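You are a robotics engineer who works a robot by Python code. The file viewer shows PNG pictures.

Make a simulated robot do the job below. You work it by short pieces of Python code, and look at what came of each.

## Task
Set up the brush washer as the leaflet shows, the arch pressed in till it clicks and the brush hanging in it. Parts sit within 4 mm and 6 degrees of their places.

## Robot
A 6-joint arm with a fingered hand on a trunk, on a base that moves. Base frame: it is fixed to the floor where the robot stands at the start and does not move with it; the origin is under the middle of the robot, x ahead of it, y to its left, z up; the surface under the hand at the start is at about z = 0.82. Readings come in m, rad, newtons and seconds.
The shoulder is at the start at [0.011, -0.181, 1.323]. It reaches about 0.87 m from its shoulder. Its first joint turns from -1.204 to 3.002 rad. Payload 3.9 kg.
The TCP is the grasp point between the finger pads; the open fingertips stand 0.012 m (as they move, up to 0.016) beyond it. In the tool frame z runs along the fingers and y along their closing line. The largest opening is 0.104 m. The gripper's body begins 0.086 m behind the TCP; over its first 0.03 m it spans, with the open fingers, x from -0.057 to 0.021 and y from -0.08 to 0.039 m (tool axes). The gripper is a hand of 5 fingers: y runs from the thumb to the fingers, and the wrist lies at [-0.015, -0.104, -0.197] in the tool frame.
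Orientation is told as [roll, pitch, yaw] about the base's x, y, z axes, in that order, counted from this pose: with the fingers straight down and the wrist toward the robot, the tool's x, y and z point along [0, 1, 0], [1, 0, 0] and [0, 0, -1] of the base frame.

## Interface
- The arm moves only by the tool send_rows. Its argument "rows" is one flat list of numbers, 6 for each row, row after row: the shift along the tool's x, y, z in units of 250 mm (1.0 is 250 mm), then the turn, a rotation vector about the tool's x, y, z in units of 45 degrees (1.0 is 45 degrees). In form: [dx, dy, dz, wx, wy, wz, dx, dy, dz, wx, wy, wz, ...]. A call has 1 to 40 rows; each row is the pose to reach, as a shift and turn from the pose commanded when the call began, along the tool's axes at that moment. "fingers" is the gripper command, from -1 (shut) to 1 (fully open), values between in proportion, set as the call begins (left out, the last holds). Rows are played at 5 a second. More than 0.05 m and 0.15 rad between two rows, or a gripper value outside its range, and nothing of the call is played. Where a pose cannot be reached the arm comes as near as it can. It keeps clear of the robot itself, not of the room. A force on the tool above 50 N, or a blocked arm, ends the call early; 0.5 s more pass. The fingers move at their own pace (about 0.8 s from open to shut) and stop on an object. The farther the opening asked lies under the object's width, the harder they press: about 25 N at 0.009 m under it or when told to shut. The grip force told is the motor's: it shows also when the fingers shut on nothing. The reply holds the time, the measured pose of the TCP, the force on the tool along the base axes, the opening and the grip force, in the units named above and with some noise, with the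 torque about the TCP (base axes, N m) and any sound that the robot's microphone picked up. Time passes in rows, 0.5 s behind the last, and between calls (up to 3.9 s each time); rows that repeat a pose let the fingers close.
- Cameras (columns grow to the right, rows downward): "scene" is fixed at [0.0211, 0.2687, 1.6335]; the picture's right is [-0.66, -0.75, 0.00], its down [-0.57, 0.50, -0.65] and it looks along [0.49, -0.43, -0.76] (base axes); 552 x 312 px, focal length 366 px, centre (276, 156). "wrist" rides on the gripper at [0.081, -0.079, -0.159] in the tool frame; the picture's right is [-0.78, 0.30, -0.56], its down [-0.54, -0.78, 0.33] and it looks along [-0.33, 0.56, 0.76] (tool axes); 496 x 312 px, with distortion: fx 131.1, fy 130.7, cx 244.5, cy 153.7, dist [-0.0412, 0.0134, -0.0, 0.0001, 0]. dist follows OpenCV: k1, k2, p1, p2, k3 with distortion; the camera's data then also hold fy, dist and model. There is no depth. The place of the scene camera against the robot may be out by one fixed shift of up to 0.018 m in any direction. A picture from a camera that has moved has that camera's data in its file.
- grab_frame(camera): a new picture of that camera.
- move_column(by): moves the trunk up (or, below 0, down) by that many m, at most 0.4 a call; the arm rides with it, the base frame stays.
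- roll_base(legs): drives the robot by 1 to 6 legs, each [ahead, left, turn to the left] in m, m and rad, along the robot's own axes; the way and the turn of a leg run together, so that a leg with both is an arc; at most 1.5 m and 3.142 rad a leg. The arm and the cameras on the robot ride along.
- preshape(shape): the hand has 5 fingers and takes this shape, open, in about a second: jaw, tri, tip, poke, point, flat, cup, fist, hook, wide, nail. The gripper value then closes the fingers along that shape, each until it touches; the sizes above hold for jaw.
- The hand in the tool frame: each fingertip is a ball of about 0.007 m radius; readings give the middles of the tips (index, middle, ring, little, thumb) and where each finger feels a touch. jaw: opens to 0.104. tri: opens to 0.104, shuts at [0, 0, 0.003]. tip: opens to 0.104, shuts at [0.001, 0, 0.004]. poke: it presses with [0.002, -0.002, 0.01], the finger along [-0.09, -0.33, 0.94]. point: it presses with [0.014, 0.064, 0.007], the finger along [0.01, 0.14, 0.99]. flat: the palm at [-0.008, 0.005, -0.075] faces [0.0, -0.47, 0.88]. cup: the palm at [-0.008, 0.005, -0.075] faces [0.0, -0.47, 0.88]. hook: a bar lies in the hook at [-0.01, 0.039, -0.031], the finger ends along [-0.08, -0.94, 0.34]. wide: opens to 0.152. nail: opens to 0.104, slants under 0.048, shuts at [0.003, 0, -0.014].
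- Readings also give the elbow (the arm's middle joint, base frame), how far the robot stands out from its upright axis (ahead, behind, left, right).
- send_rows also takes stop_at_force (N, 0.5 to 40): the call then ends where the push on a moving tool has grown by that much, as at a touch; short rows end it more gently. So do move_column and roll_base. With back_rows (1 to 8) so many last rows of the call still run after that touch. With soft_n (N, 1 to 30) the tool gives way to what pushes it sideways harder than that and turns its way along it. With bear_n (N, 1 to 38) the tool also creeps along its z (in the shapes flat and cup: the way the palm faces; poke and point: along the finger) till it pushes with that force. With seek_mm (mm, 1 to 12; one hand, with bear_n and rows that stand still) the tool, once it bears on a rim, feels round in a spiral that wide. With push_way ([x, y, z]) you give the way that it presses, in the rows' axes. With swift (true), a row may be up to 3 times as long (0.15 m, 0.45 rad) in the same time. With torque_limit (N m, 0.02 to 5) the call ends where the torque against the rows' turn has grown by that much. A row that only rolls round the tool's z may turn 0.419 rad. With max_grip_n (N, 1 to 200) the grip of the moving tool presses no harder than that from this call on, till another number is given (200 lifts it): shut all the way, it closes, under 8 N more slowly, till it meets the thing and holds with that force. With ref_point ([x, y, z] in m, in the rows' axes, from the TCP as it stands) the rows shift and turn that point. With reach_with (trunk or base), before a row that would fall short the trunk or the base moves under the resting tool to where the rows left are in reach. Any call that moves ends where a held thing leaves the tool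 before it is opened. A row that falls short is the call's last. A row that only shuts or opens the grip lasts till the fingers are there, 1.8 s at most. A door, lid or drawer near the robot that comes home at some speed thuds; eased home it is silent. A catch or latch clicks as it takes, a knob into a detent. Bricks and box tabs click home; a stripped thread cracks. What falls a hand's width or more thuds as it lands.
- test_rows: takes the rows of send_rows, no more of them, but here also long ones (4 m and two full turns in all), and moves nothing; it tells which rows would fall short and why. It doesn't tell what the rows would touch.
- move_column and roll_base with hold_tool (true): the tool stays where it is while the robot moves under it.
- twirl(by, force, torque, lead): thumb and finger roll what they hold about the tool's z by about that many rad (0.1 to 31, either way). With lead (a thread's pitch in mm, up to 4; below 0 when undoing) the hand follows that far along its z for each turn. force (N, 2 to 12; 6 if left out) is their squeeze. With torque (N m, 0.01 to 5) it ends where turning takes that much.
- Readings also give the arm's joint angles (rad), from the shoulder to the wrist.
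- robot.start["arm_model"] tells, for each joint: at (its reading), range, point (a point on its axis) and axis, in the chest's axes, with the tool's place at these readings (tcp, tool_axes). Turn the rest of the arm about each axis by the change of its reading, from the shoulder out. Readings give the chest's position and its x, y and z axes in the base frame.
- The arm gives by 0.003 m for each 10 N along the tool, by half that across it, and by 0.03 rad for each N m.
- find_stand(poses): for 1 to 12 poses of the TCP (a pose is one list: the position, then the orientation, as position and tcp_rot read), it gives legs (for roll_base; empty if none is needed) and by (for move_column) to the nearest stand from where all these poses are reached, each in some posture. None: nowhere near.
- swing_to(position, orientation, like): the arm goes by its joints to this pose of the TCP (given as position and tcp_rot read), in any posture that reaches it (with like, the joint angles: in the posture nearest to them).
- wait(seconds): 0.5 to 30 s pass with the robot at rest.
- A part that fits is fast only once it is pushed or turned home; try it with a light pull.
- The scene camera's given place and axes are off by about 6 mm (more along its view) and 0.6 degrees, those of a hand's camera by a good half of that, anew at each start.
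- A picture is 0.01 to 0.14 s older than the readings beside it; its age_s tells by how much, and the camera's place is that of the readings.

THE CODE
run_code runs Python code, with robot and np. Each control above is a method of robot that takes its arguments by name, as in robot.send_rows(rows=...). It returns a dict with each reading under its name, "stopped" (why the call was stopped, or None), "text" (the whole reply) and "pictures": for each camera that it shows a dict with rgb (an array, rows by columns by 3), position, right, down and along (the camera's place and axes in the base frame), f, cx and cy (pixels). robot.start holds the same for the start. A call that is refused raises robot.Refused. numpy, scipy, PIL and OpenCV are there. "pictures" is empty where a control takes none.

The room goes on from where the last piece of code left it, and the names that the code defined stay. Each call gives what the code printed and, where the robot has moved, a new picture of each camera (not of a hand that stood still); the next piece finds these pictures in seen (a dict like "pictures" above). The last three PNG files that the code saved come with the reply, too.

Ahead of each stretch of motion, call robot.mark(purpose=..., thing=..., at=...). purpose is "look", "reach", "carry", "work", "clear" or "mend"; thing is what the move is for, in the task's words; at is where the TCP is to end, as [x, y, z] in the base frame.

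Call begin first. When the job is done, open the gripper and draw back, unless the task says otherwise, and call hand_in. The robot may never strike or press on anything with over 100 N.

Request:
begin()

```text
The code runs in /workdir/runs/start0.
t: 0.0
position: [0.5063, -0.513, 1.0659]
tcp_rot: [0.001, 0.004, 0.0]
wrist_force: [0.0, -0.5, 0.0]
ft_torque: [-0.01, 0.0, -0.02]
grip_width: 0.1036
grasp_force: 0.0
shape: jaw
fingertips: [[0.0065, 0.0581, 0.0028], [-0.0111, 0.0589, 0.0039], [-0.0284, 0.0592, 0.0], [-0.0433, 0.0568, -0.0193], [0.0, -0.0592, 0.0016]]
joint angles: [-0.681, 2.145, 0.0, 1.646, 1.838, -0.211, 0.312]
elbow: [0.1496, -0.46, 1.4427]
trunk travel left (down, up): [-0.425, 0.032]
robot x, y, heading: [0.0012, -0.0028, -0.005]
stands out: [0.583, 0.284, 0.284, 0.576]
chest position: [-0.0288, -0.0041, 1.3219]
chest axes: [[1.0, 0.0, -0.0043], [0.0, 1.0, 0.0041], [0.0043, -0.0041, 1.0]]
at 0 s; pictures: scene, wrist
```

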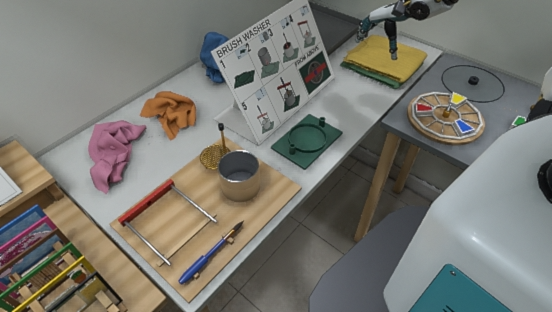

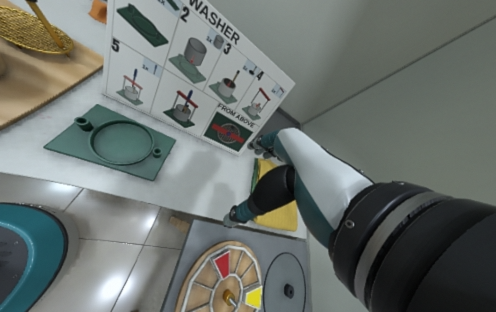

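```python
from PIL import Image
import cv2, json
st=robot.start
print({k:v for k,v in st.items() if k not in('pictures','text')})
for c,p in st['pictures'].items():
    print(c,{k:v for k,v in p.items() if k!='rgb'})
def up(img,box,s,name):
    x0,y0,x1,y1=box
    im=Image.fromarray(img[y0:y1,x0:x1]).resize(((x1-x0)*s,(y1-y0)*s),Image.LANCZOS)
    im.save(name)
S0=st['pictures']['scene'];W0=st['pictures']['wrist']
up(S0['rgb'],(200,0,350,150),7,'a.png')
up(S0['rgb'],(100,110,350,300),5,'b.png')
up(W0['rgb'],(30,0,300,190),5,'c.png')
```

```text
{'stopped': None, 't': 0.0, 'position': [0.5063, -0.513, 1.0659], 'tcp_rot': [0.001, 0.004, 0.0], 'wrist_force': [0.0, -0.5, 0.0], 'ft_torque': [-0.01, 0.0, -0.02], 'grip_width': 0.1036, 'grasp_force': 0.0, 'shape': 'jaw', 'fingertips': [[0.0065, 0.0581, 0.0028], [-0.0111, 0.0589, 0.0039], [-0.0284, 0.0592, 0.0], [-0.0433, 0.0568, -0.0193], [0.0, -0.0592, 0.0016]], 'joint angles': [-0.681, 2.145, 0.0, 1.646, 1.838, -0.211, 0.312], 'elbow': [0.1496, -0.46, 1.4427], 'trunk travel left (down, up)': [-0.425, 0.032], 'robot x, y, heading': [0.0012, -0.0028, -0.005], 'stands out': [0.583, 0.284, 0.284, 0.576], 'chest position': [-0.0288, -0.0041, 1.3219], 'chest axes': [[1.0, 0.0, -0.0043], [0.0, 1.0, 0.0041], [0.0043, -0.0041, 1.0]], 'arm_model': {'at': [-0.68015, 2.14571, 0.0, 1.64637, 1.83836, -0.21084, 0.31294], 'range': [[-1.15192, 2.96706], [-0.40143, 2.56563], [0.0, 0.0], [0.03491, 2.51327], [-2.86234, 2.86234], [-2.00713, 2.00713], [-3.00197, 3.00197]], 'point': [[0.0389, -0.1062, 0.0015], [0.0389, -0.1759, 0.0018], [0.0728, -0.259, 0.0441], [0.1752, -0.4531, 0.1242], [0.2599, -0.4722, 0.0716], [0.4296, -0.5184, -0.0523], [0.4629, -0.5186, -0.0961]], 'axis': [[0.0, -1.0, 0.0041], [-0.778, 0.0026, 0.6283], [0.0, 0.0, 0.0], [0.5273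, 0.5464, 0.6507], [0.7499, 0.0607, -0.6587], [0.2458, -0.9501, 0.1923], [0.6049, -0.0047, -0.7963]], 'slides': [False, False, False, False, False, False, False], 'tcp': [0.5348, -0.5045, -0.2492], 'tool_axes': [[-0.0007, 1.0, -0.0064], [1.0, 0.0007, 0.0038], [0.0038, -0.0064, -1.0]]}}
scene {'position': array([0.0211, 0.2687, 1.6335]), 'right': array([-0.6632, -0.7485,  0.    ]), 'down': array([-0.5667,  0.5021, -0.6533]), 'along': array([ 0.489 , -0.4332, -0.7571]), 'f': 366.2, 'cx': 276.0, 'cy': 156.0, 'age_s': 0.113}
wrist {'position': array([ 0.4272, -0.4326,  1.2244]), 'right': array([ 0.2982, -0.7771,  0.5543]), 'down': array([-0.7764, -0.5353, -0.3328]), 'along': array([ 0.5552, -0.3311, -0.7629]), 'f': 131.1, 'cx': 244.5, 'cy': 153.7, 'fy': 130.7, 'dist': array([-0.0412,  0.0134, -0.    ,  0.0001,  0.    ]), 'model': 'radial', 'age_s': 0.093}
at 0 s; pictures: a.png, b.png, c.png
```

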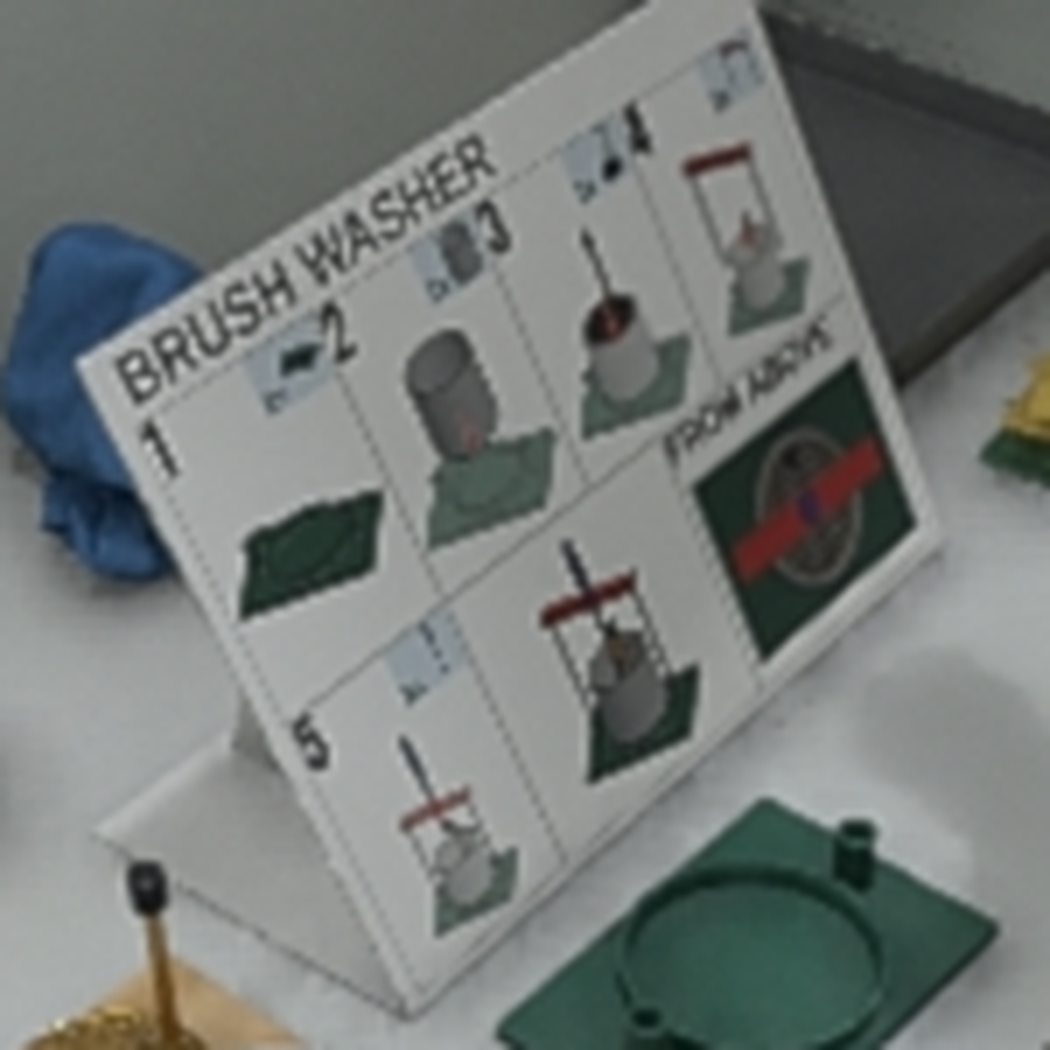

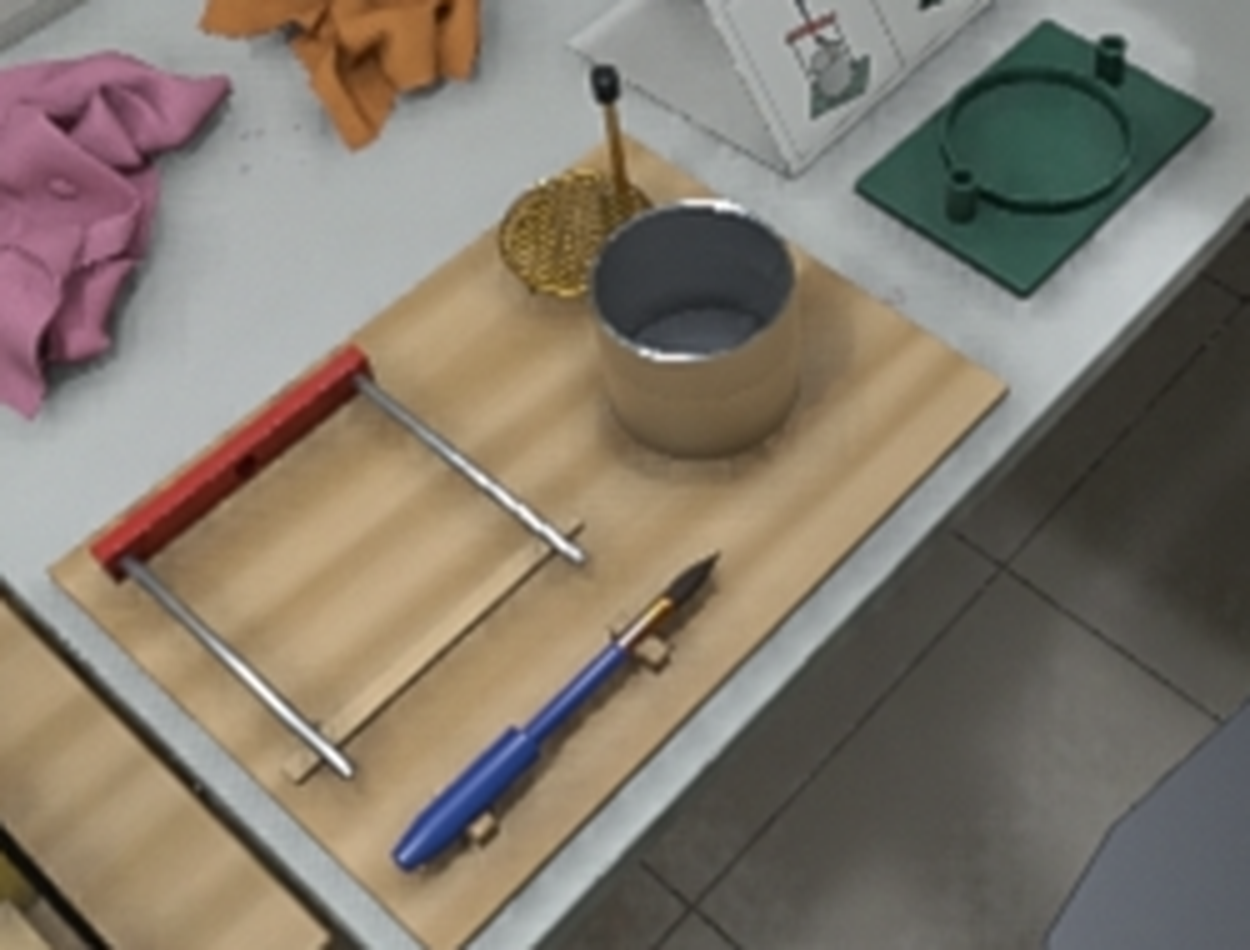

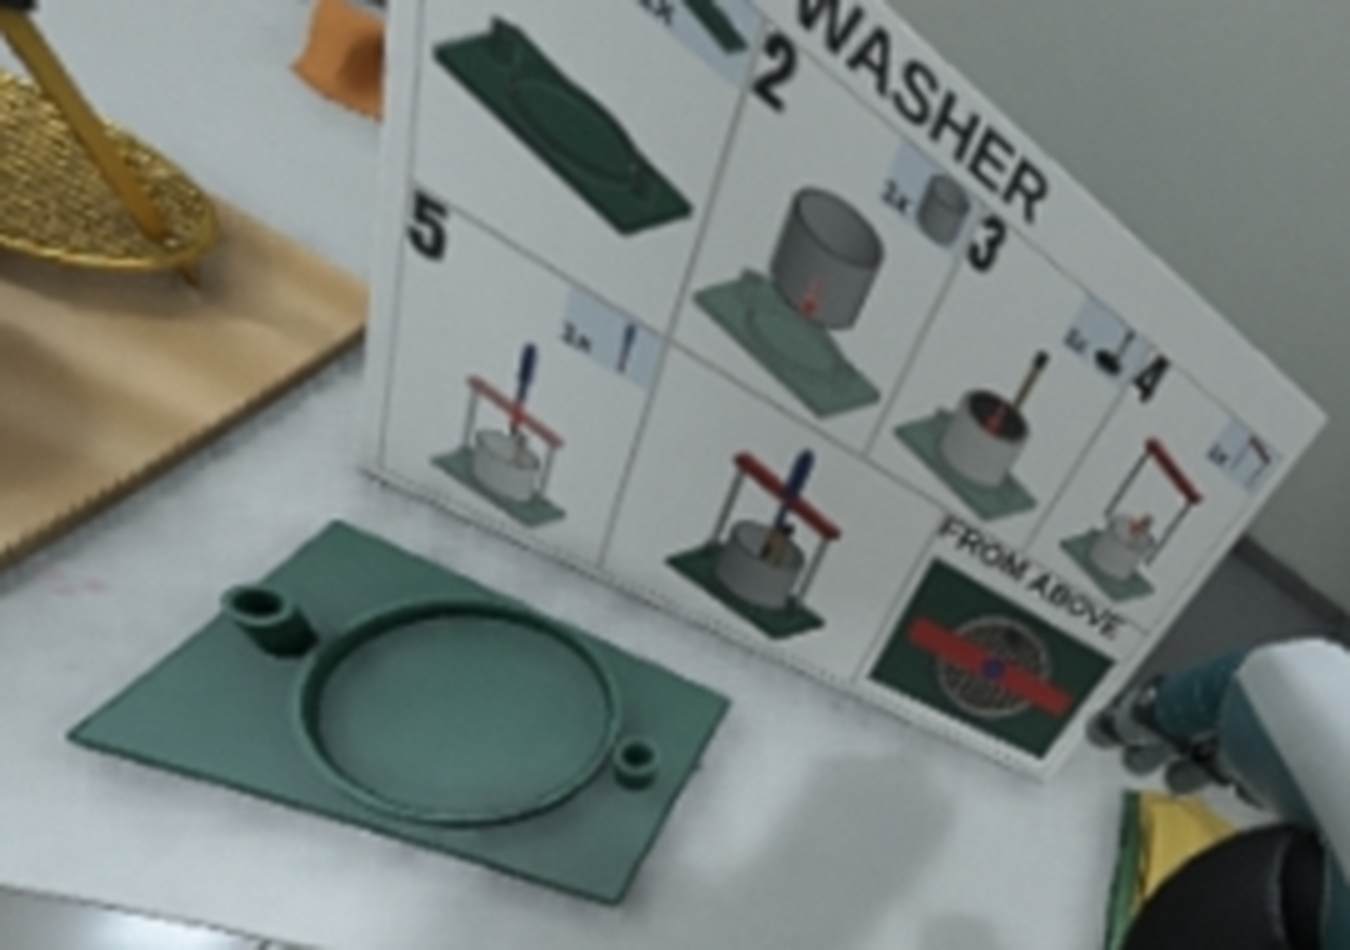

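```python
def avg(cam,n=10):
    fr=[robot.grab_frame(camera=cam) for i in range(n)]
    ps=[f['pictures'][cam] for f in fr]
    p=dict(ps[-1]); p['rgb']=np.clip(np.mean([q['rgb'].astype(float) for q in ps],0)+.5,0,255).astype(np.uint8)
    for k in('position','right','down','along'): p[k]=np.mean([q[k] for q in ps],0)
    return p,fr[-1]
SA,r=avg('scene',16); WA,r=avg('wrist',16)
print(r['text'])
def rect(img,pts,W,H,name):
    M=cv2.getPerspectiveTransform(np.float32(pts),np.float32([[0,0],[W,0],[W,H],[0,H]]))
    o=cv2.warpPerspective(img,M,(W,H),flags=cv2.INTER_CUBIC)
    Image.fromarray(o).save(name); return o
pts=[(200+78/7-.5,358/7-.5),(200+735/7-.5,-45/7-.5),(200+943/7-.5,543/7-.5),(200+412/7-.5,1015/7-.5)]
rect(SA['rgb'],pts,1300,950,'a.png')
up(WA['rgb'],(130,50,290,170),8,'b.png')
up(SA['rgb'],(0,0,552,312),3,'c.png')
```

```text
taken
at 0 s; pictures: a.png, b.png, c.png
```

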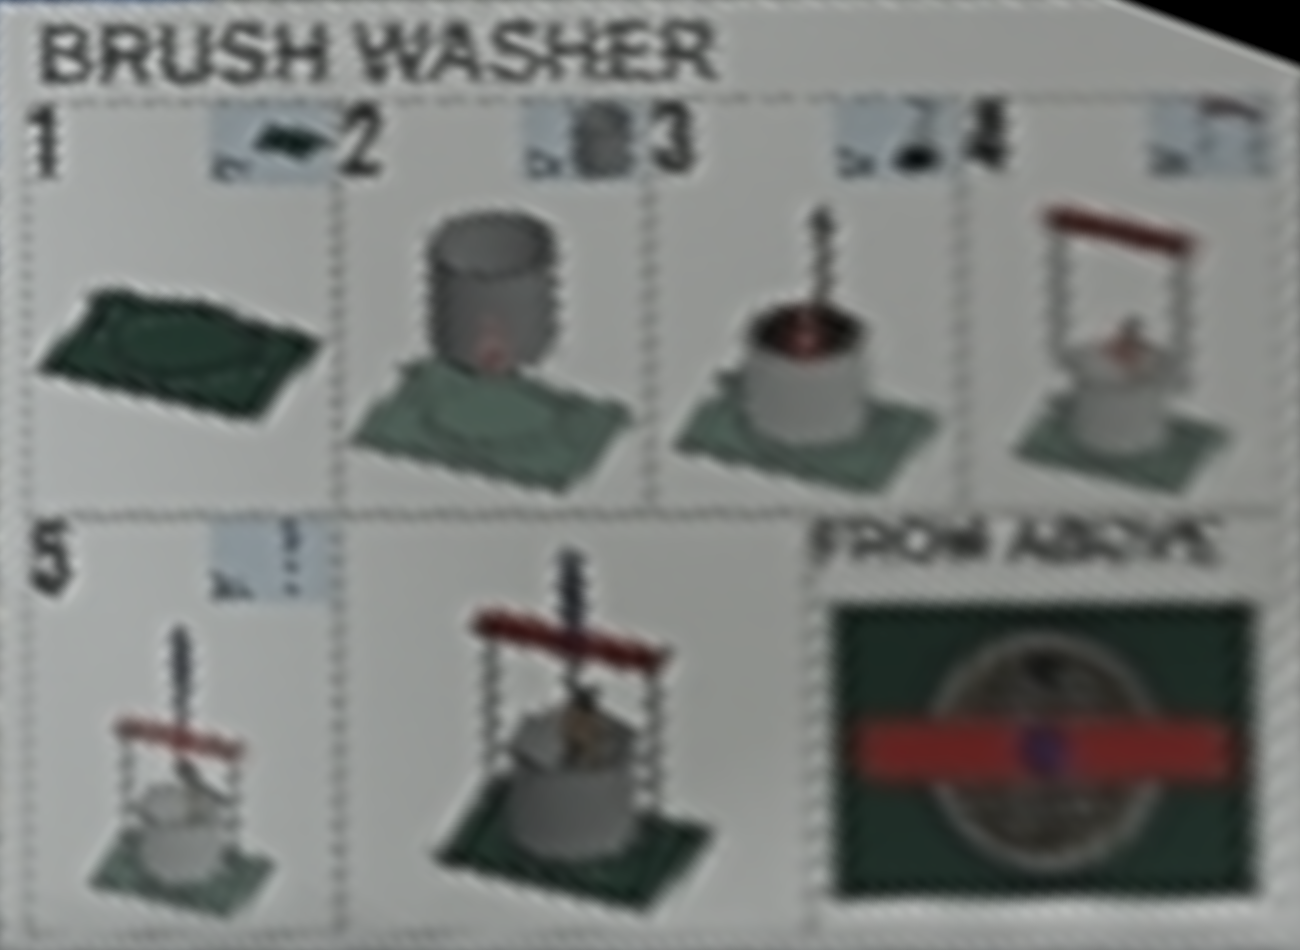

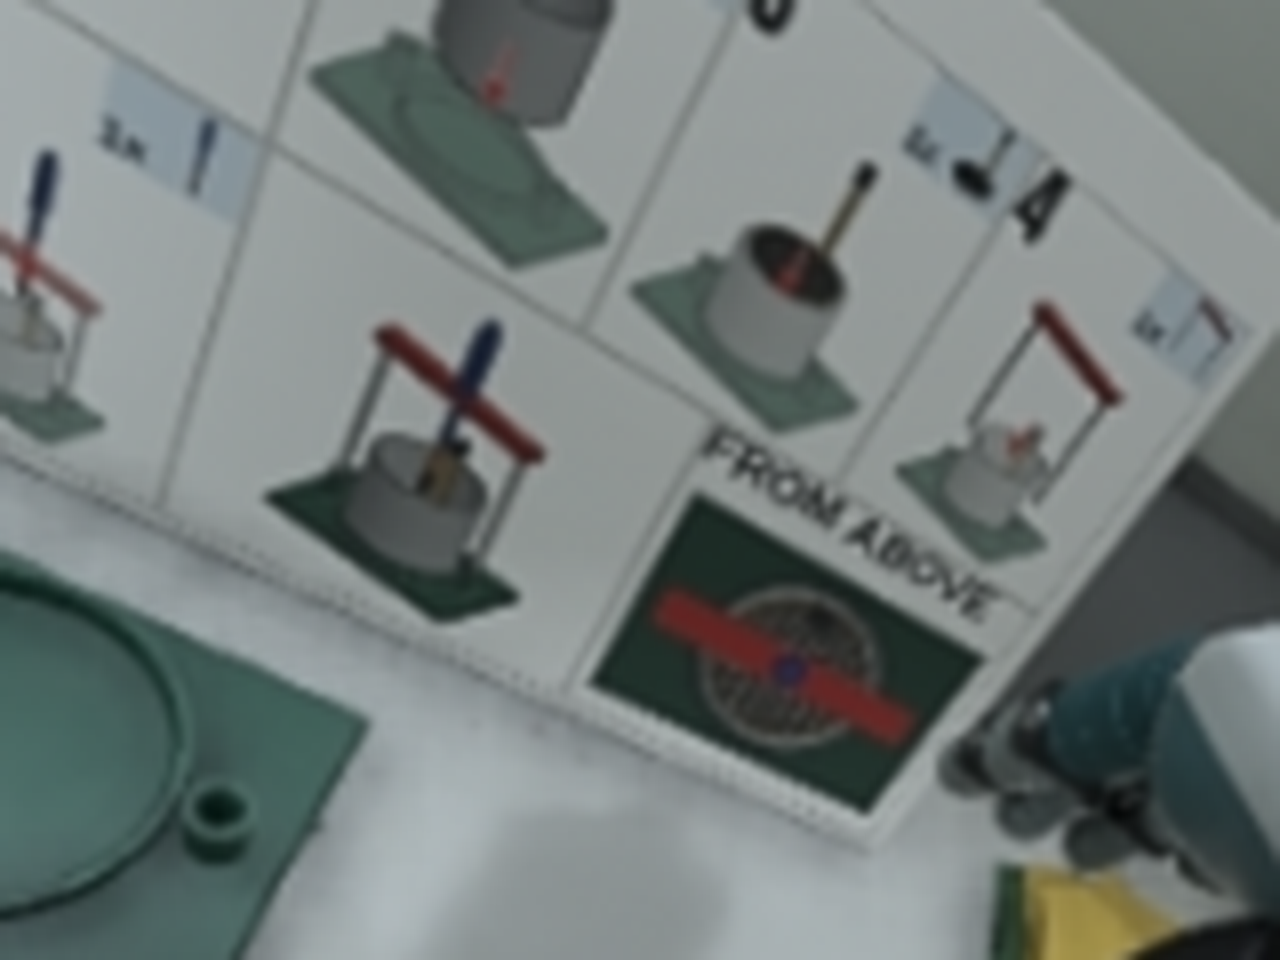

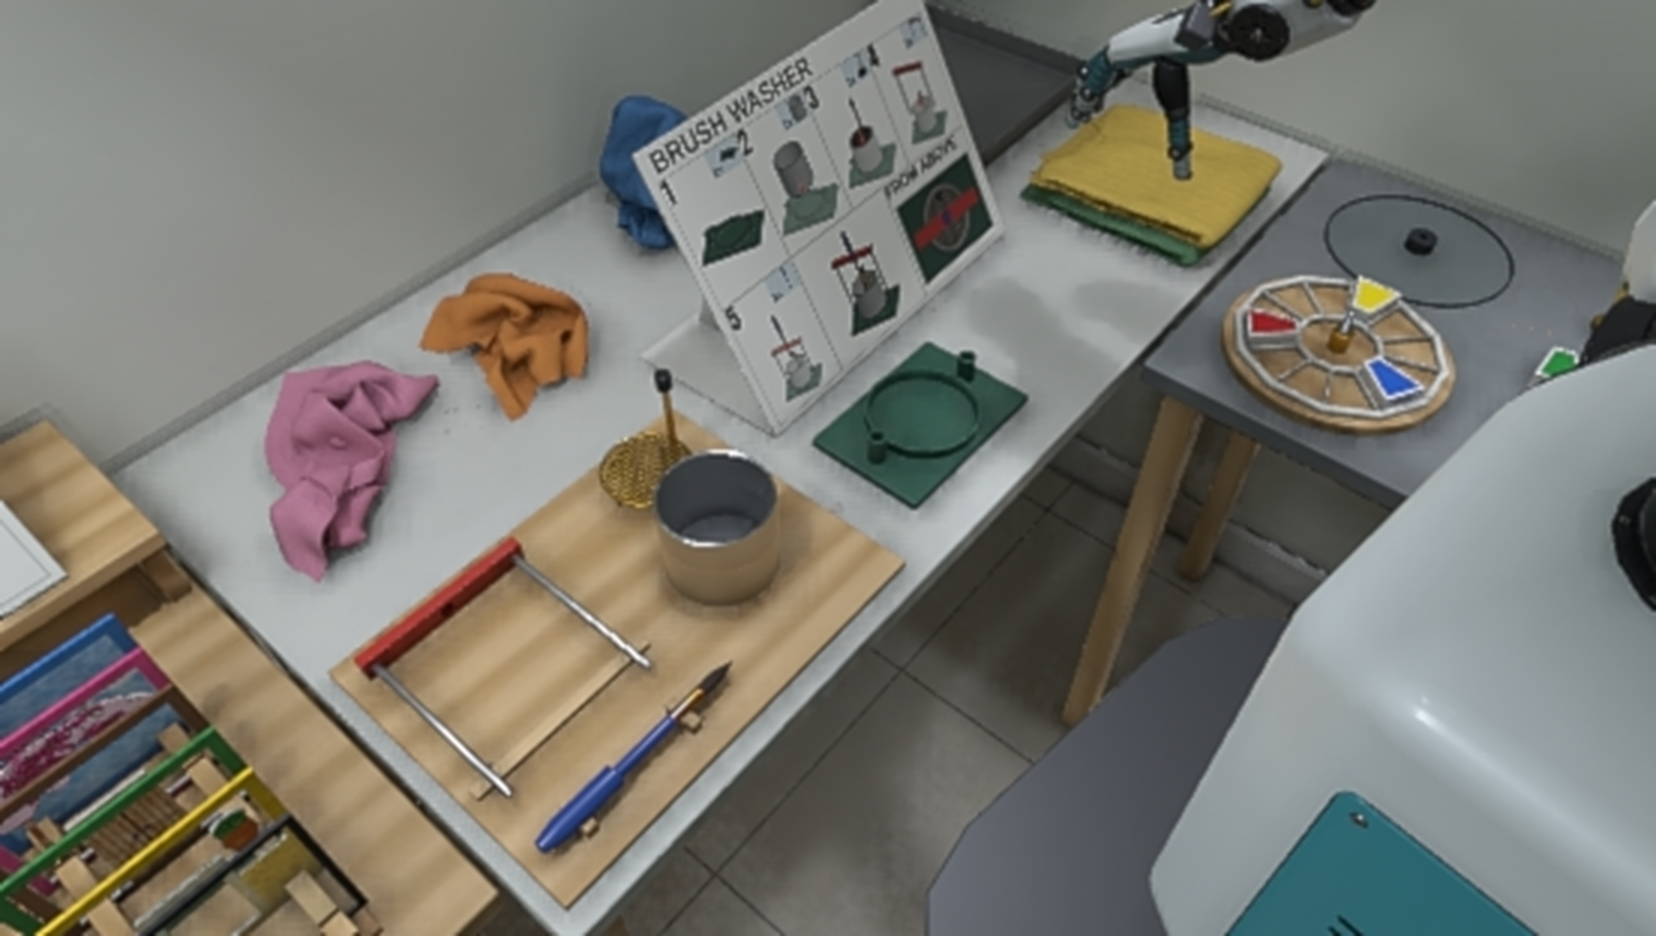

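```python
from scipy.spatial.transform import Rotation as Rot
from scipy.optimize import least_squares
np.set_printoptions(precision=4,suppress=True,linewidth=160)
def camK(p):
    return np.array([[p['f'],0,p['cx']],[0,p.get('fy',p['f']),p['cy']],[0,0,1.]]), np.array(p.get('dist',np.zeros(5)),float)
def camR(p): return np.array([p['right'],p['down'],p['along']]).T
def ray(p,uv):
    K,d=camK(p)
    n=cv2.undistortPointsIter(np.array([[uv]],float),K,d,None,None,(cv2.TERM_CRITERIA_COUNT|cv2.TERM_CRITERIA_EPS,100,1e-10))[0,0]
    v=camR(p)@np.array([n[0],n[1],1]); return v/np.linalg.norm(v)
def proj(p,X):
    X=np.atleast_2d(X); K,d=camK(p)
    c=(X-p['position'])@camR(p)
    x=c[:,0]/c[:,2]; y=c[:,1]/c[:,2]; r2=x*x+y*y
    k=1+d[0]*r2+d[1]*r2*r2+d[4]*r2**3
    xd=x*k+2*d[2]*x*y+d[3]*(r2+2*x*x); yd=y*k+d[2]*(r2+2*y*y)+2*d[3]*x*y
    return np.stack([K[0,0]*xd+K[0,2],K[1,1]*yd+K[1,2]],1)
def onz(p,uv,z):
    v=ray(p,uv); return p['position']+v*(z-p['position'][2])/v[2]
def tri(obs):
    A=np.zeros((3,3));b=np.zeros(3)
    for p,uv in obs:
        v=ray(p,uv);M=np.eye(3)-np.outer(v,v);A+=M;b+=M@p['position']
    X=np.linalg.solve(A,b)
    return X,[np.round(proj(p,X)[0]-uv,1).tolist() for p,uv in obs]
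def U(x,y,x0,y0,s): return (x0+x/s-.5,y0+y/s-.5)
B=lambda x,y:U(x,y,100,110,5)
C=lambda x,y:U(x,y,30,0,5)
pairs={'c_far_left':(B(857,187),C(335,521)),'c_near_left':(B(1023,291),C(68,738)),'c_near_right':(B(1213,113),C(617,903)),'c_far_right':(B(1048,20),C(730,703)),
'sockL':(B(961,180),C(256,603)),'sockR':(B(1111,43),C(637,754)),'leafBL':(B(792,174),C(362,470))}
for k,(a,b) in pairs.items(): print(k,*tri([(SA,a),(WA,b)]), onz(SA,a,.825),onz(WA,b,.825))
for k,a,z in [('board1',B(50,572),.826),('board2',B(1008,388),.826),('board3',B(620,130),.826),('cup top',B(694,279),.90),('cupbot',B(700,455),.826),('sieve',B(578,232),.84),('knob',B(604,80),.93),
 ('barL',B(98,552),.85),('barR',B(358,349),.85),('legL',B(350,772),.838),('legR',B(582,558),.838),('brush end',B(400,862),.842),('brush tip',B(718,553),.842),('shoulder',B(525,742),.842)]:
    print(k,onz(SA,a,z))
up(SA['rgb'],(185,115,275,210),12,'a.png')
up(SA['rgb'],(105,170,255,305),8,'b.png')
up(WA['rgb'],(0,0,124,110),9,'c.png')
```

```text
c_far_left [ 0.5765 -0.1982  0.8394] [[-1.3, -1.3], [-1.0, 2.1]] [ 0.5802 -0.2063  0.825 ] [ 0.5879 -0.1867  0.825 ]
c_near_left [ 0.4543 -0.2157  0.8384] [[-1.2, -0.7], [-1.0, 1.9]] [ 0.4576 -0.2245  0.825 ] [ 0.4587 -0.2062  0.825 ]
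c_near_right [ 0.4796 -0.3996  0.8373] [[-1.8, -0.8], [-0.5, 2.4]] [ 0.4809 -0.4115  0.825 ] [ 0.4868 -0.3961  0.825 ]
c_far_right [ 0.6016 -0.3819  0.8414] [[-1.0, -0.9], [-0.5, 1.4]] [ 0.6083 -0.3948  0.825 ] [ 0.6139 -0.3784  0.825 ]
sockL [ 0.519  -0.2273  0.87  ] [[-1.2, -0.9], [-0.9, 2.0]] [ 0.5432 -0.2565  0.825 ] [ 0.5354 -0.1988  0.825 ]
sockR [ 0.5384 -0.3688  0.8738] [[-1.2, -0.9], [-0.6, 1.8]] [ 0.5662 -0.4097  0.825 ] [ 0.559  -0.3581  0.825 ]
leafBL [ 0.6119 -0.18    0.8328] [[-0.7, -0.7], [-0.5, 1.1]] [ 0.614 -0.184  0.825] [ 0.619  -0.1733  0.825 ]
board1 [0.6514 0.2689 0.826 ]
board2 [ 0.414  -0.1704  0.826 ]
board3 [ 0.7112 -0.128   0.826 ]
cup top [ 0.5358 -0.0569  0.9   ]
cupbot [ 0.4905 -0.0186  0.826 ]
sieve [ 0.6495 -0.0551  0.84  ]
knob [ 0.6589 -0.0929  0.93  ]
barL [0.6276 0.2463 0.85  ]
barR [0.6518 0.0854 0.85  ]
legL [0.4524 0.2121 0.838 ]
legR [0.4739 0.0673 0.838 ]
brush end [0.3992 0.2176 0.842 ]
brush tip [0.4293 0.0161 0.842 ]
shoulder [0.4096 0.1445 0.842 ]
at 0 s; pictures: a.png, b.png, c.png
```

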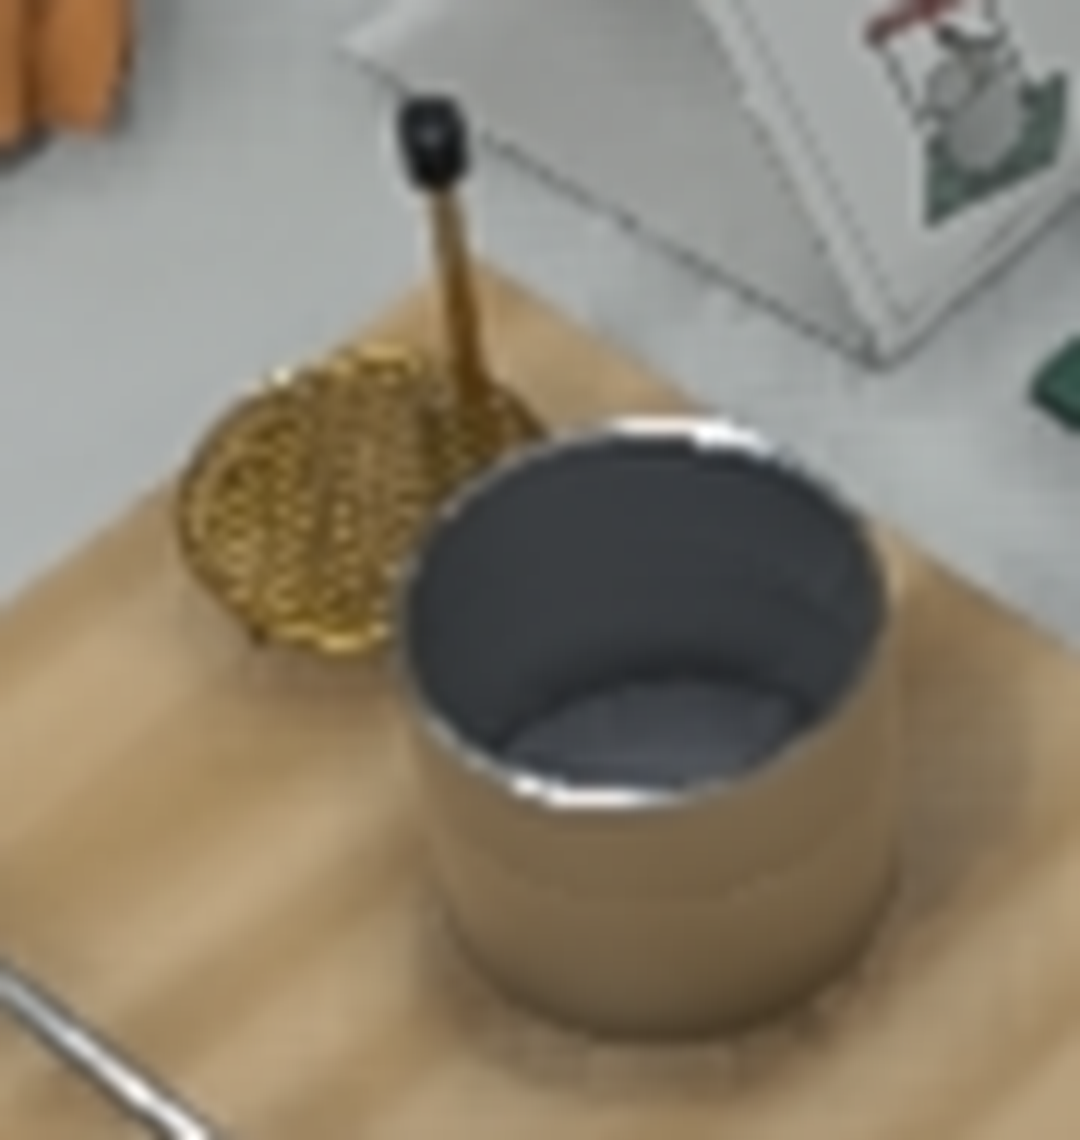

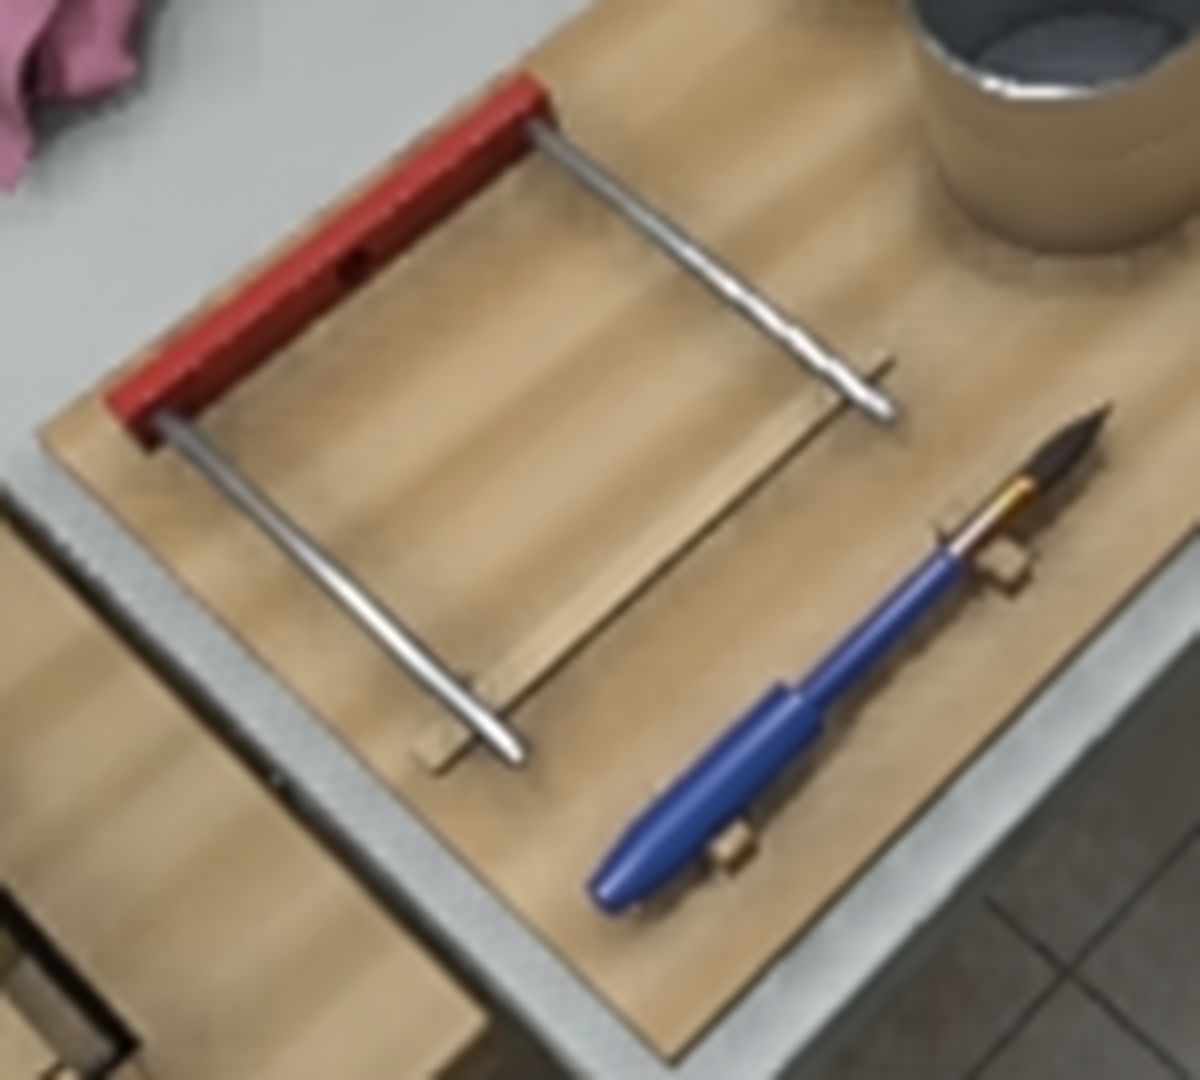

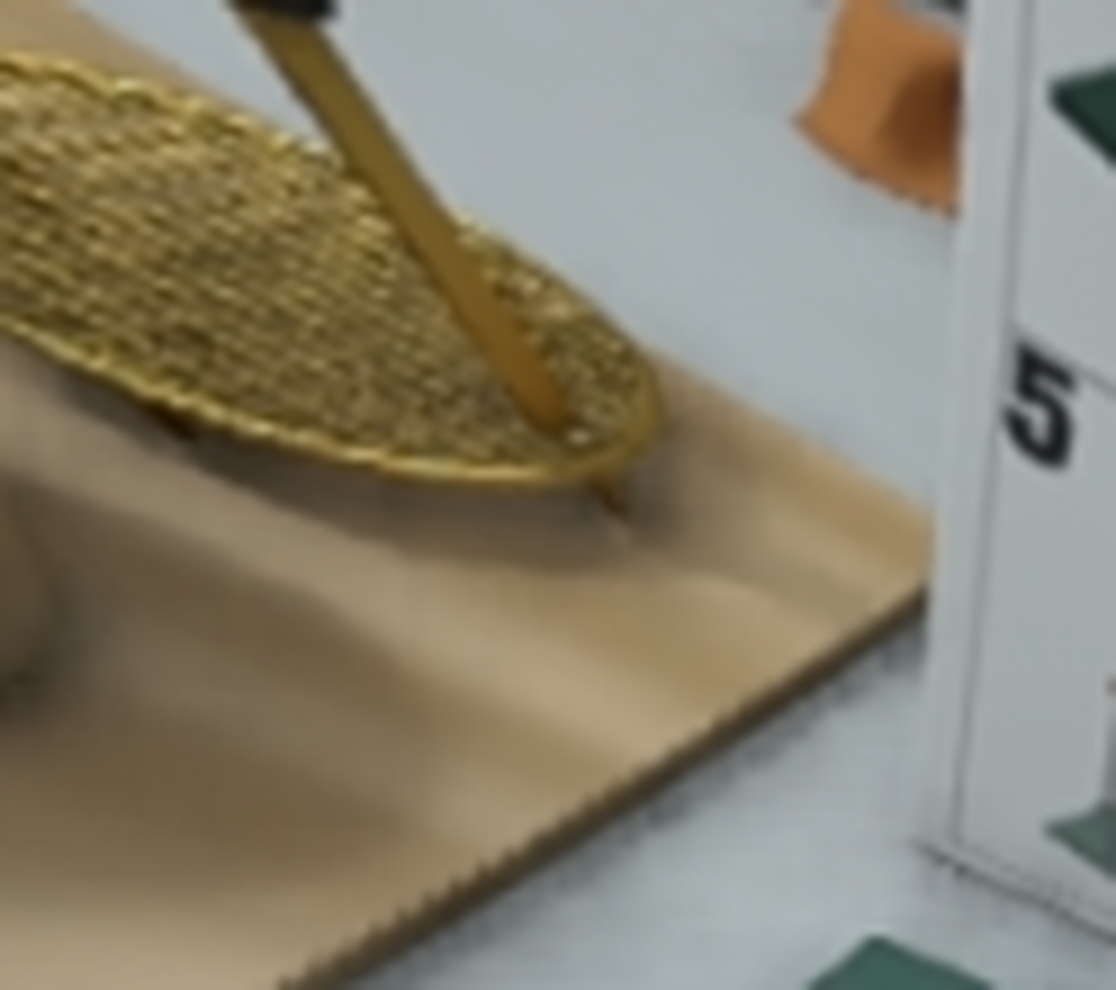

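```python
import time
AM=st['arm_model']
q0=np.array(AM['at']);PT=np.array(AM['point']);AX=np.array(AM['axis']);RG=np.array(AM['range'])
R0=np.array([[0,1,0],[1,0,0],[0,0,-1.]]).T
def Rof(rpy): return Rot.from_euler('xyz',rpy).as_matrix()@R0
def rpyof(R): return Rot.from_matrix(R@R0.T).as_euler('xyz')
def ortho(M):
    u,s,v=np.linalg.svd(M);return u@v
TA=ortho(np.array(AM['tool_axes']).T)
def fk(q,chest):
    cp,cR=chest
    R=np.eye(3);t=np.zeros(3);pts=[]
    for i in range(7):
        pts.append(cp+cR@(R@PT[i]+t))
        if i==2: continue
        Ri=Rot.from_rotvec(AX[i]/np.linalg.norm(AX[i])*(q[i]-q0[i])).as_matrix()
        t=t+R@(PT[i]-Ri@PT[i]);R=R@Ri
    return cp+cR@(R@np.array(AM['tcp'])+t),cR@R@TA,pts
def chestof(r): return np.array(r['chest position']),ortho(np.array(r['chest axes']).T)
CH=chestof(st)
print(fk(q0,CH)[:2],Rof(st['tcp_rot']))
idx=[0,1,3,4,5,6]
def ik(p,R,qi,chest):
    def f(x):
        q=np.zeros(7);q[idx]=x;a,b,_=fk(q,chest)
        return np.r_[a-p,0.2*Rot.from_matrix(b@R.T).as_rotvec()]
    s=least_squares(f,np.clip(np.array(qi)[idx],RG[idx,0]+1e-4,RG[idx,1]-1e-4),bounds=(RG[idx,0],RG[idx,1]))
    q=np.zeros(7);q[idx]=s.x;return q,np.linalg.norm(s.fun)
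def allik(p,R,chest,n=25):
    out=[];rs=np.random.RandomState(0)
    for k in range(n):
        q,e=ik(p,R,rs.uniform(RG[:,0],RG[:,1]),chest)
        if e<1e-4 and not any(np.abs(q-o).max()<.02 for o in out): out.append(q)
    return out
d=np.radians
for name,p,rpy in [('cup',[.535,-.05,.88],[0,0,0]),('cup20',[.535,-.05,.88],[0,0,d(25)]),('cupbase',[.535,-.295,.88],[0,0,d(8)]),('cupbase25',[.535,-.295,.88],[0,0,d(25)]),
  ('sieve-30',[.655,-.09,.94],[0,0,d(-30)]),('sieve0',[.655,-.09,.94],[0,0,0]),('sievebase60',[.57,-.29,.95],[0,0,d(60)]),('sievebase90',[.57,-.29,.95],[0,0,d(90)]),
  ('arch',[.64,.17,.845],[0,0,d(8)]),('archbase',[.535,-.295,1.02],[0,d(-90),d(8)]),('brush',[.405,.18,.845],[0,0,d(8)]),('brushbase',[.535,-.295,1.18],[d(90),0,d(60)]),('brushbase2',[.535,-.295,1.06],[d(90),0,d(60)])]:
    print(name,Rof(rpy)[:,2])
    for q in allik(np.array(p),Rof(rpy),CH,14): print('   ',np.round(q,2),'elbow',np.round(fk(q,CH)[2][3],2))
```

```text
(array([ 0.5049, -0.5076,  1.0683]), array([[-0.0007,  1.    , -0.0005],
       [ 1.    ,  0.0007, -0.0023],
       [-0.0023, -0.0005, -1.    ]])) [[ 0.     1.    -0.004]
 [ 1.     0.     0.001]
 [ 0.001 -0.004 -1.   ]]
cup [ 0.  0. -1.]
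cup20 [ 0.  0. -1.]
    [ 0.34 -0.35  0.    1.49 -0.09 -1.24 -0.42] elbow [ 0.14 -0.07  1.04]
cupbase [ 0.  0. -1.]
    [ 0.32  0.5   0.    1.36 -2.49  1.07  2.86] elbow [ 0.13 -0.34  1.06]
    [ 0.3   0.23  0.    1.56  0.32 -1.22 -0.14] elbow [ 0.13 -0.26  1.02]
cupbase25 [ 0.  0. -1.]
    [ 0.37  0.51  0.    1.21 -2.27  1.1   2.45] elbow [ 0.14 -0.34  1.06]
    [ 0.35  0.3   0.    1.51  0.58 -1.27 -0.46] elbow [ 0.14 -0.28  1.04]
sieve-30 [ 0.  0. -1.]
    [ 0.78 -0.33  0.    0.82 -0.7  -1.17  0.83] elbow [ 0.25 -0.07  1.12]
sieve0 [ 0.  0. -1.]
    [ 0.73 -0.27  0.    1.02 -0.3  -1.12  0.15] elbow [ 0.24 -0.09  1.1 ]
sievebase60 [ 0.  0. -1.]
    [ 0.75  0.47  0.    0.82 -2.17  1.48  1.76] elbow [ 0.23 -0.33  1.13]
    [ 0.71  0.34  0.    1.2   0.86 -1.62 -1.05] elbow [ 0.23 -0.29  1.1 ]
sievebase90 [ 0.  0. -1.]
    [ 1.03  0.28  0.    0.63  0.79 -1.79 -1.69] elbow [ 0.3  -0.27  1.18]
arch [ 0.  0. -1.]
archbase [ 0.9903  0.1392 -0.    ]
    [0.05 0.22 0.   1.28 0.02 0.9  0.25] elbow [ 0.06 -0.25  1.  ]
brush [ 0.  0. -1.]
brushbase [-0.866  0.5   -0.   ]
brushbase2 [-0.866  0.5   -0.   ]
at 0 s; pictures: none, as the robot has not moved
```

```python
D=lambda x,y:U(x,y,0,0,3)
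for k,a,z in [('edge1',D(575,930),.82),('edge2',D(1140,355),.82),('edge3',D(1325,155),.82),('left',D(170,548),.82),('back',D(115,475),.82),('back2',D(590,185),.82),('shelf',D(497,895),.82),('rt',D(1143,365),.82),('rt2',D(1400,497),.82),('leafTL',D(634,153),1.03)]:
    print(k,onz(SA,a,z))
print(tri([(SA,(200+943/7-.5,543/7-.5)),(WA,C(1047,779))]))
# fast FK / IK
def skew(a): return np.array([[0,-a[2],a[1]],[a[2],0,-a[0]],[-a[1],a[0],0]])
AXn=[a/max(np.linalg.norm(a),1e-9) for a in AX]; SK=[skew(a) for a in AXn]; SK2=[s@s for s in SK]; TCP0=np.array(AM['tcp'])
def fkJ(q):
    R=np.eye(3);t=np.zeros(3);ps=[];ax=[]
    for i in idx:
        ps.append(R@PT[i]+t);ax.append(R@AXn[i])
        a=q[i]-q0[i];Ri=np.eye(3)+np.sin(a)*SK[i]+(1-np.cos(a))*SK2[i]
        t=t+R@(PT[i]-Ri@PT[i]);R=R@Ri
    p=R@TCP0+t;ps=np.array(ps);ax=np.array(ax)
    return p,R@TA,np.vstack([np.cross(ax,p-ps).T,ax.T]),ps
def ikf(p,R,qi,chest,it=40):
    cp,cR=chest;pl=cR.T@(np.array(p)-cp);Rl=cR.T@R;q=np.array(qi,float)
    for k in range(it):
        a,b,J,_=fkJ(q);e=np.r_[pl-a,.25*cv2.Rodrigues(Rl@b.T)[0].ravel()];J[3:]*=.25
        n=np.linalg.norm(e)
        if n<1e-5:break
        dq=np.linalg.solve(J.T@J+(1e-5+.05*n*n)*np.eye(6),J.T@e);dq*=min(1,.4/np.abs(dq).max())
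        q[idx]+=dq
    return q,n
def margin(q): return np.min(np.minimum(q-RG[:,0],RG[:,1]-q)[idx])
def chestat(x,y,h,dz):
    Rz=Rot.from_euler('z',h).as_matrix();return np.array([x,y,1.322+dz])+Rz@np.array([-.03,0,0]),Rz
qd=np.array([.35,.2,0,1.4,.2,-1.2,-.1]);qh=np.array([.05,.3,0,1.3,0,.9,.2]);qb=np.array([.3,.4,0,1.6,0,.5,1.5])
KP=[('cup',[.535,-.05,.88],[0,0,d(10)],qd),('cupb',[.535,-.295,.88],[0,0,d(10)],qd),('sv',[.655,-.09,.94],[0,0,d(-45)],qd),('svb',[.57,-.29,.95],[0,0,d(50)],qd),
('arch',[.64,.17,.84],[0,0,d(8)],qd),('archb',[.535,-.295,1.0],[0,d(-90),d(8)],qh),('brush',[.405,.19,.84],[d(-15),0,d(8)],qd),('brb',[.535,-.295,1.2],[d(75),0,d(-65)],qb),('brb2',[.535,-.295,1.06],[d(75),0,d(-65)],qb)]
res=[]
for x in(-.05,0,.05):
 for y in(0,.1,.2,.3):
  for h in(0,.2,.4,.6):
   for dz in(0,-.08,-.16):
    ch=chestat(x,y,h,dz);m=[]
    for n,p,rpy,qs in KP:
        q,e=ikf(p,Rof(rpy),qs,ch);m.append(margin(q) if e<1e-3 else -1)
    res.append((min(m),x,y,h,dz,np.round(m,2)))
res.sort(key=lambda a:-a[0])
for r_ in res[:25]:print(r_)
print(robot.find_stand(poses=[list(p)+list(rpy) for n,p,rpy,qs in KP])['text'])
```

```text
edge1 [0.3408 0.2298 0.82  ]
edge2 [ 0.4469 -0.5543  0.82  ]
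edge3 [ 0.5236 -1.0363  0.82  ]
left [0.878  0.3213 0.82  ]
back [1.0027 0.3287 0.82  ]
back2 [ 1.1008 -0.2848  0.82  ]
shelf [0.3998 0.2589 0.82  ]
rt [ 0.4351 -0.5443  0.82  ]
rt2 [ 0.1583 -0.5825  0.82  ]
leafTL [ 0.8382 -0.203   1.03  ]
(array([ 0.676 , -0.5787,  0.8447]), [[-1.2, -1.3], [-0.7, 1.5]])
(np.float64(-0.7667235567589619), -0.05, 0.1, 0, -0.16, array([ 0.24,  0.53,  0.23,  0.31, -0.05,  0.91, -0.77,  0.52,  0.56]))
(np.float64(-0.7957684669879701), 0, 0.1, 0, -0.08, array([ 0.22,  0.69,  0.2 ,  0.34, -0.09,  0.88, -0.8 ,  0.36,  0.53]))
(-1, -0.05, 0, 0, 0, array([ 0.05,  0.61, -1.  ,  0.55, -1.  ,  0.59, -0.43,  0.47,  0.57]))
(-1, -0.05, 0, 0, -0.08, array([ 0.01,  0.63, -1.  ,  0.38, -1.  ,  0.63, -0.6 ,  0.42,  0.56]))
(-1, -0.05, 0, 0, -0.16, array([-0.02,  0.43,  0.08,  0.23, -1.  ,  0.69, -0.76,  0.44,  0.45]))
(-1, -0.05, 0, 0.2, 0, array([ 0.25,  0.89,  0.28,  0.58, -1.  ,  0.76, -0.33,  0.36,  0.48]))
(-1, -0.05, 0, 0.2, -0.08, array([ 0.23,  0.71,  0.26,  0.43, -1.  ,  0.89, -0.47,  0.28,  0.47]))
(-1, -0.05, 0, 0.2, -0.16, array([ 0.21,  0.53,  0.26,  0.28, -1.  ,  0.63, -0.6 ,  0.27,  0.34]))
(-1, -0.05, 0, 0.4, 0, array([ 0.48,  0.87,  0.47,  0.83, -1.  ,  0.93, -0.22, -1.  ,  0.01]))
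(-1, -0.05, 0, 0.4, -0.08, array([ 0.49,  0.68,  0.44,  0.78,  0.18,  0.74, -0.33, -1.  , -1.  ]))
(-1, -0.05, 0, 0.4, -0.16, array([ 0.3 , -1.  ,  0.3 ,  0.66,  0.16,  0.43, -0.43, -1.  , -1.  ]))
(-1, -0.05, 0, 0.6, 0, array([ 0.74, -1.  ,  0.48, -1.  ,  0.37,  0.62, -0.08, -1.  , -1.  ]))
(-1, -0.05, 0, 0.6, -0.08, array([ 0.54, -1.  ,  0.3 , -1.  ,  0.37,  0.29, -0.17, -1.  , -1.  ]))
(-1, -0.05, 0, 0.6, -0.16, array([ 0.31, -1.  ,  0.15, -1.  ,  0.36, -1.  , -0.24, -1.  , -1.  ]))
(-1, -0.05, 0.1, 0, 0, array([ 0.27,  0.8 , -1.  , -1.  , -1.  ,  0.47, -0.4 ,  0.58,  0.85]))
(-1, -0.05, 0.1, 0, -0.08, array([ 0.26,  0.71,  0.23,  0.47, -1.  ,  0.82, -0.58,  0.52,  0.67]))
(-1, -0.05, 0.1, 0.2, 0, array([ 0.5 ,  1.01,  0.43,  0.58, -1.  ,  0.82, -0.27, -1.  ,  0.03]))
(-1, -0.05, 0.1, 0.2, -0.08, array([ 0.52,  0.87,  0.43,  0.44,  0.13,  1.08, -0.42, -1.  , -1.  ]))
(-1, -0.05, 0.1, 0.2, -0.16, array([ 0.34,  0.74,  0.43,  0.29,  0.11,  0.84, -0.56, -1.  , -1.  ]))
(-1, -0.05, 0.1, 0.4, 0, array([ 0.78,  0.9 ,  0.63,  0.78,  0.33,  0.8 , -0.13, -1.  , -1.  ]))
(-1, -0.05, 0.1, 0.4, -0.08, array([ 0.6 , -1.  ,  0.44,  0.74,  0.32,  0.65, -0.25, -1.  , -1.  ]))
(-1, -0.05, 0.1, 0.4, -0.16, array([ 0.39, -1.  ,  0.28,  0.63,  0.31, -1.  , -0.35, -1.  , -1.  ]))
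(-1, -0.05, 0.1, 0.6, 0, array([ 0.68, -1.  ,  0.5 , -0.12,  0.52,  0.6 ,  0.03, -1.  , -1.  ]))
(-1, -0.05, 0.1, 0.6, -0.08, array([ 0.48, -1.  ,  0.31, -1.  ,  0.54,  0.14, -0.05, -1.  , -1.  ]))
(-1, -0.05, 0.1, 0.6, -0.16, array([-1.  , -1.  ,  0.15, -1.  ,  0.55, -1.  , -0.13, -1.  , -1.  ]))
legs: None
by: None
at 0 s; pictures: scene, wrist
```

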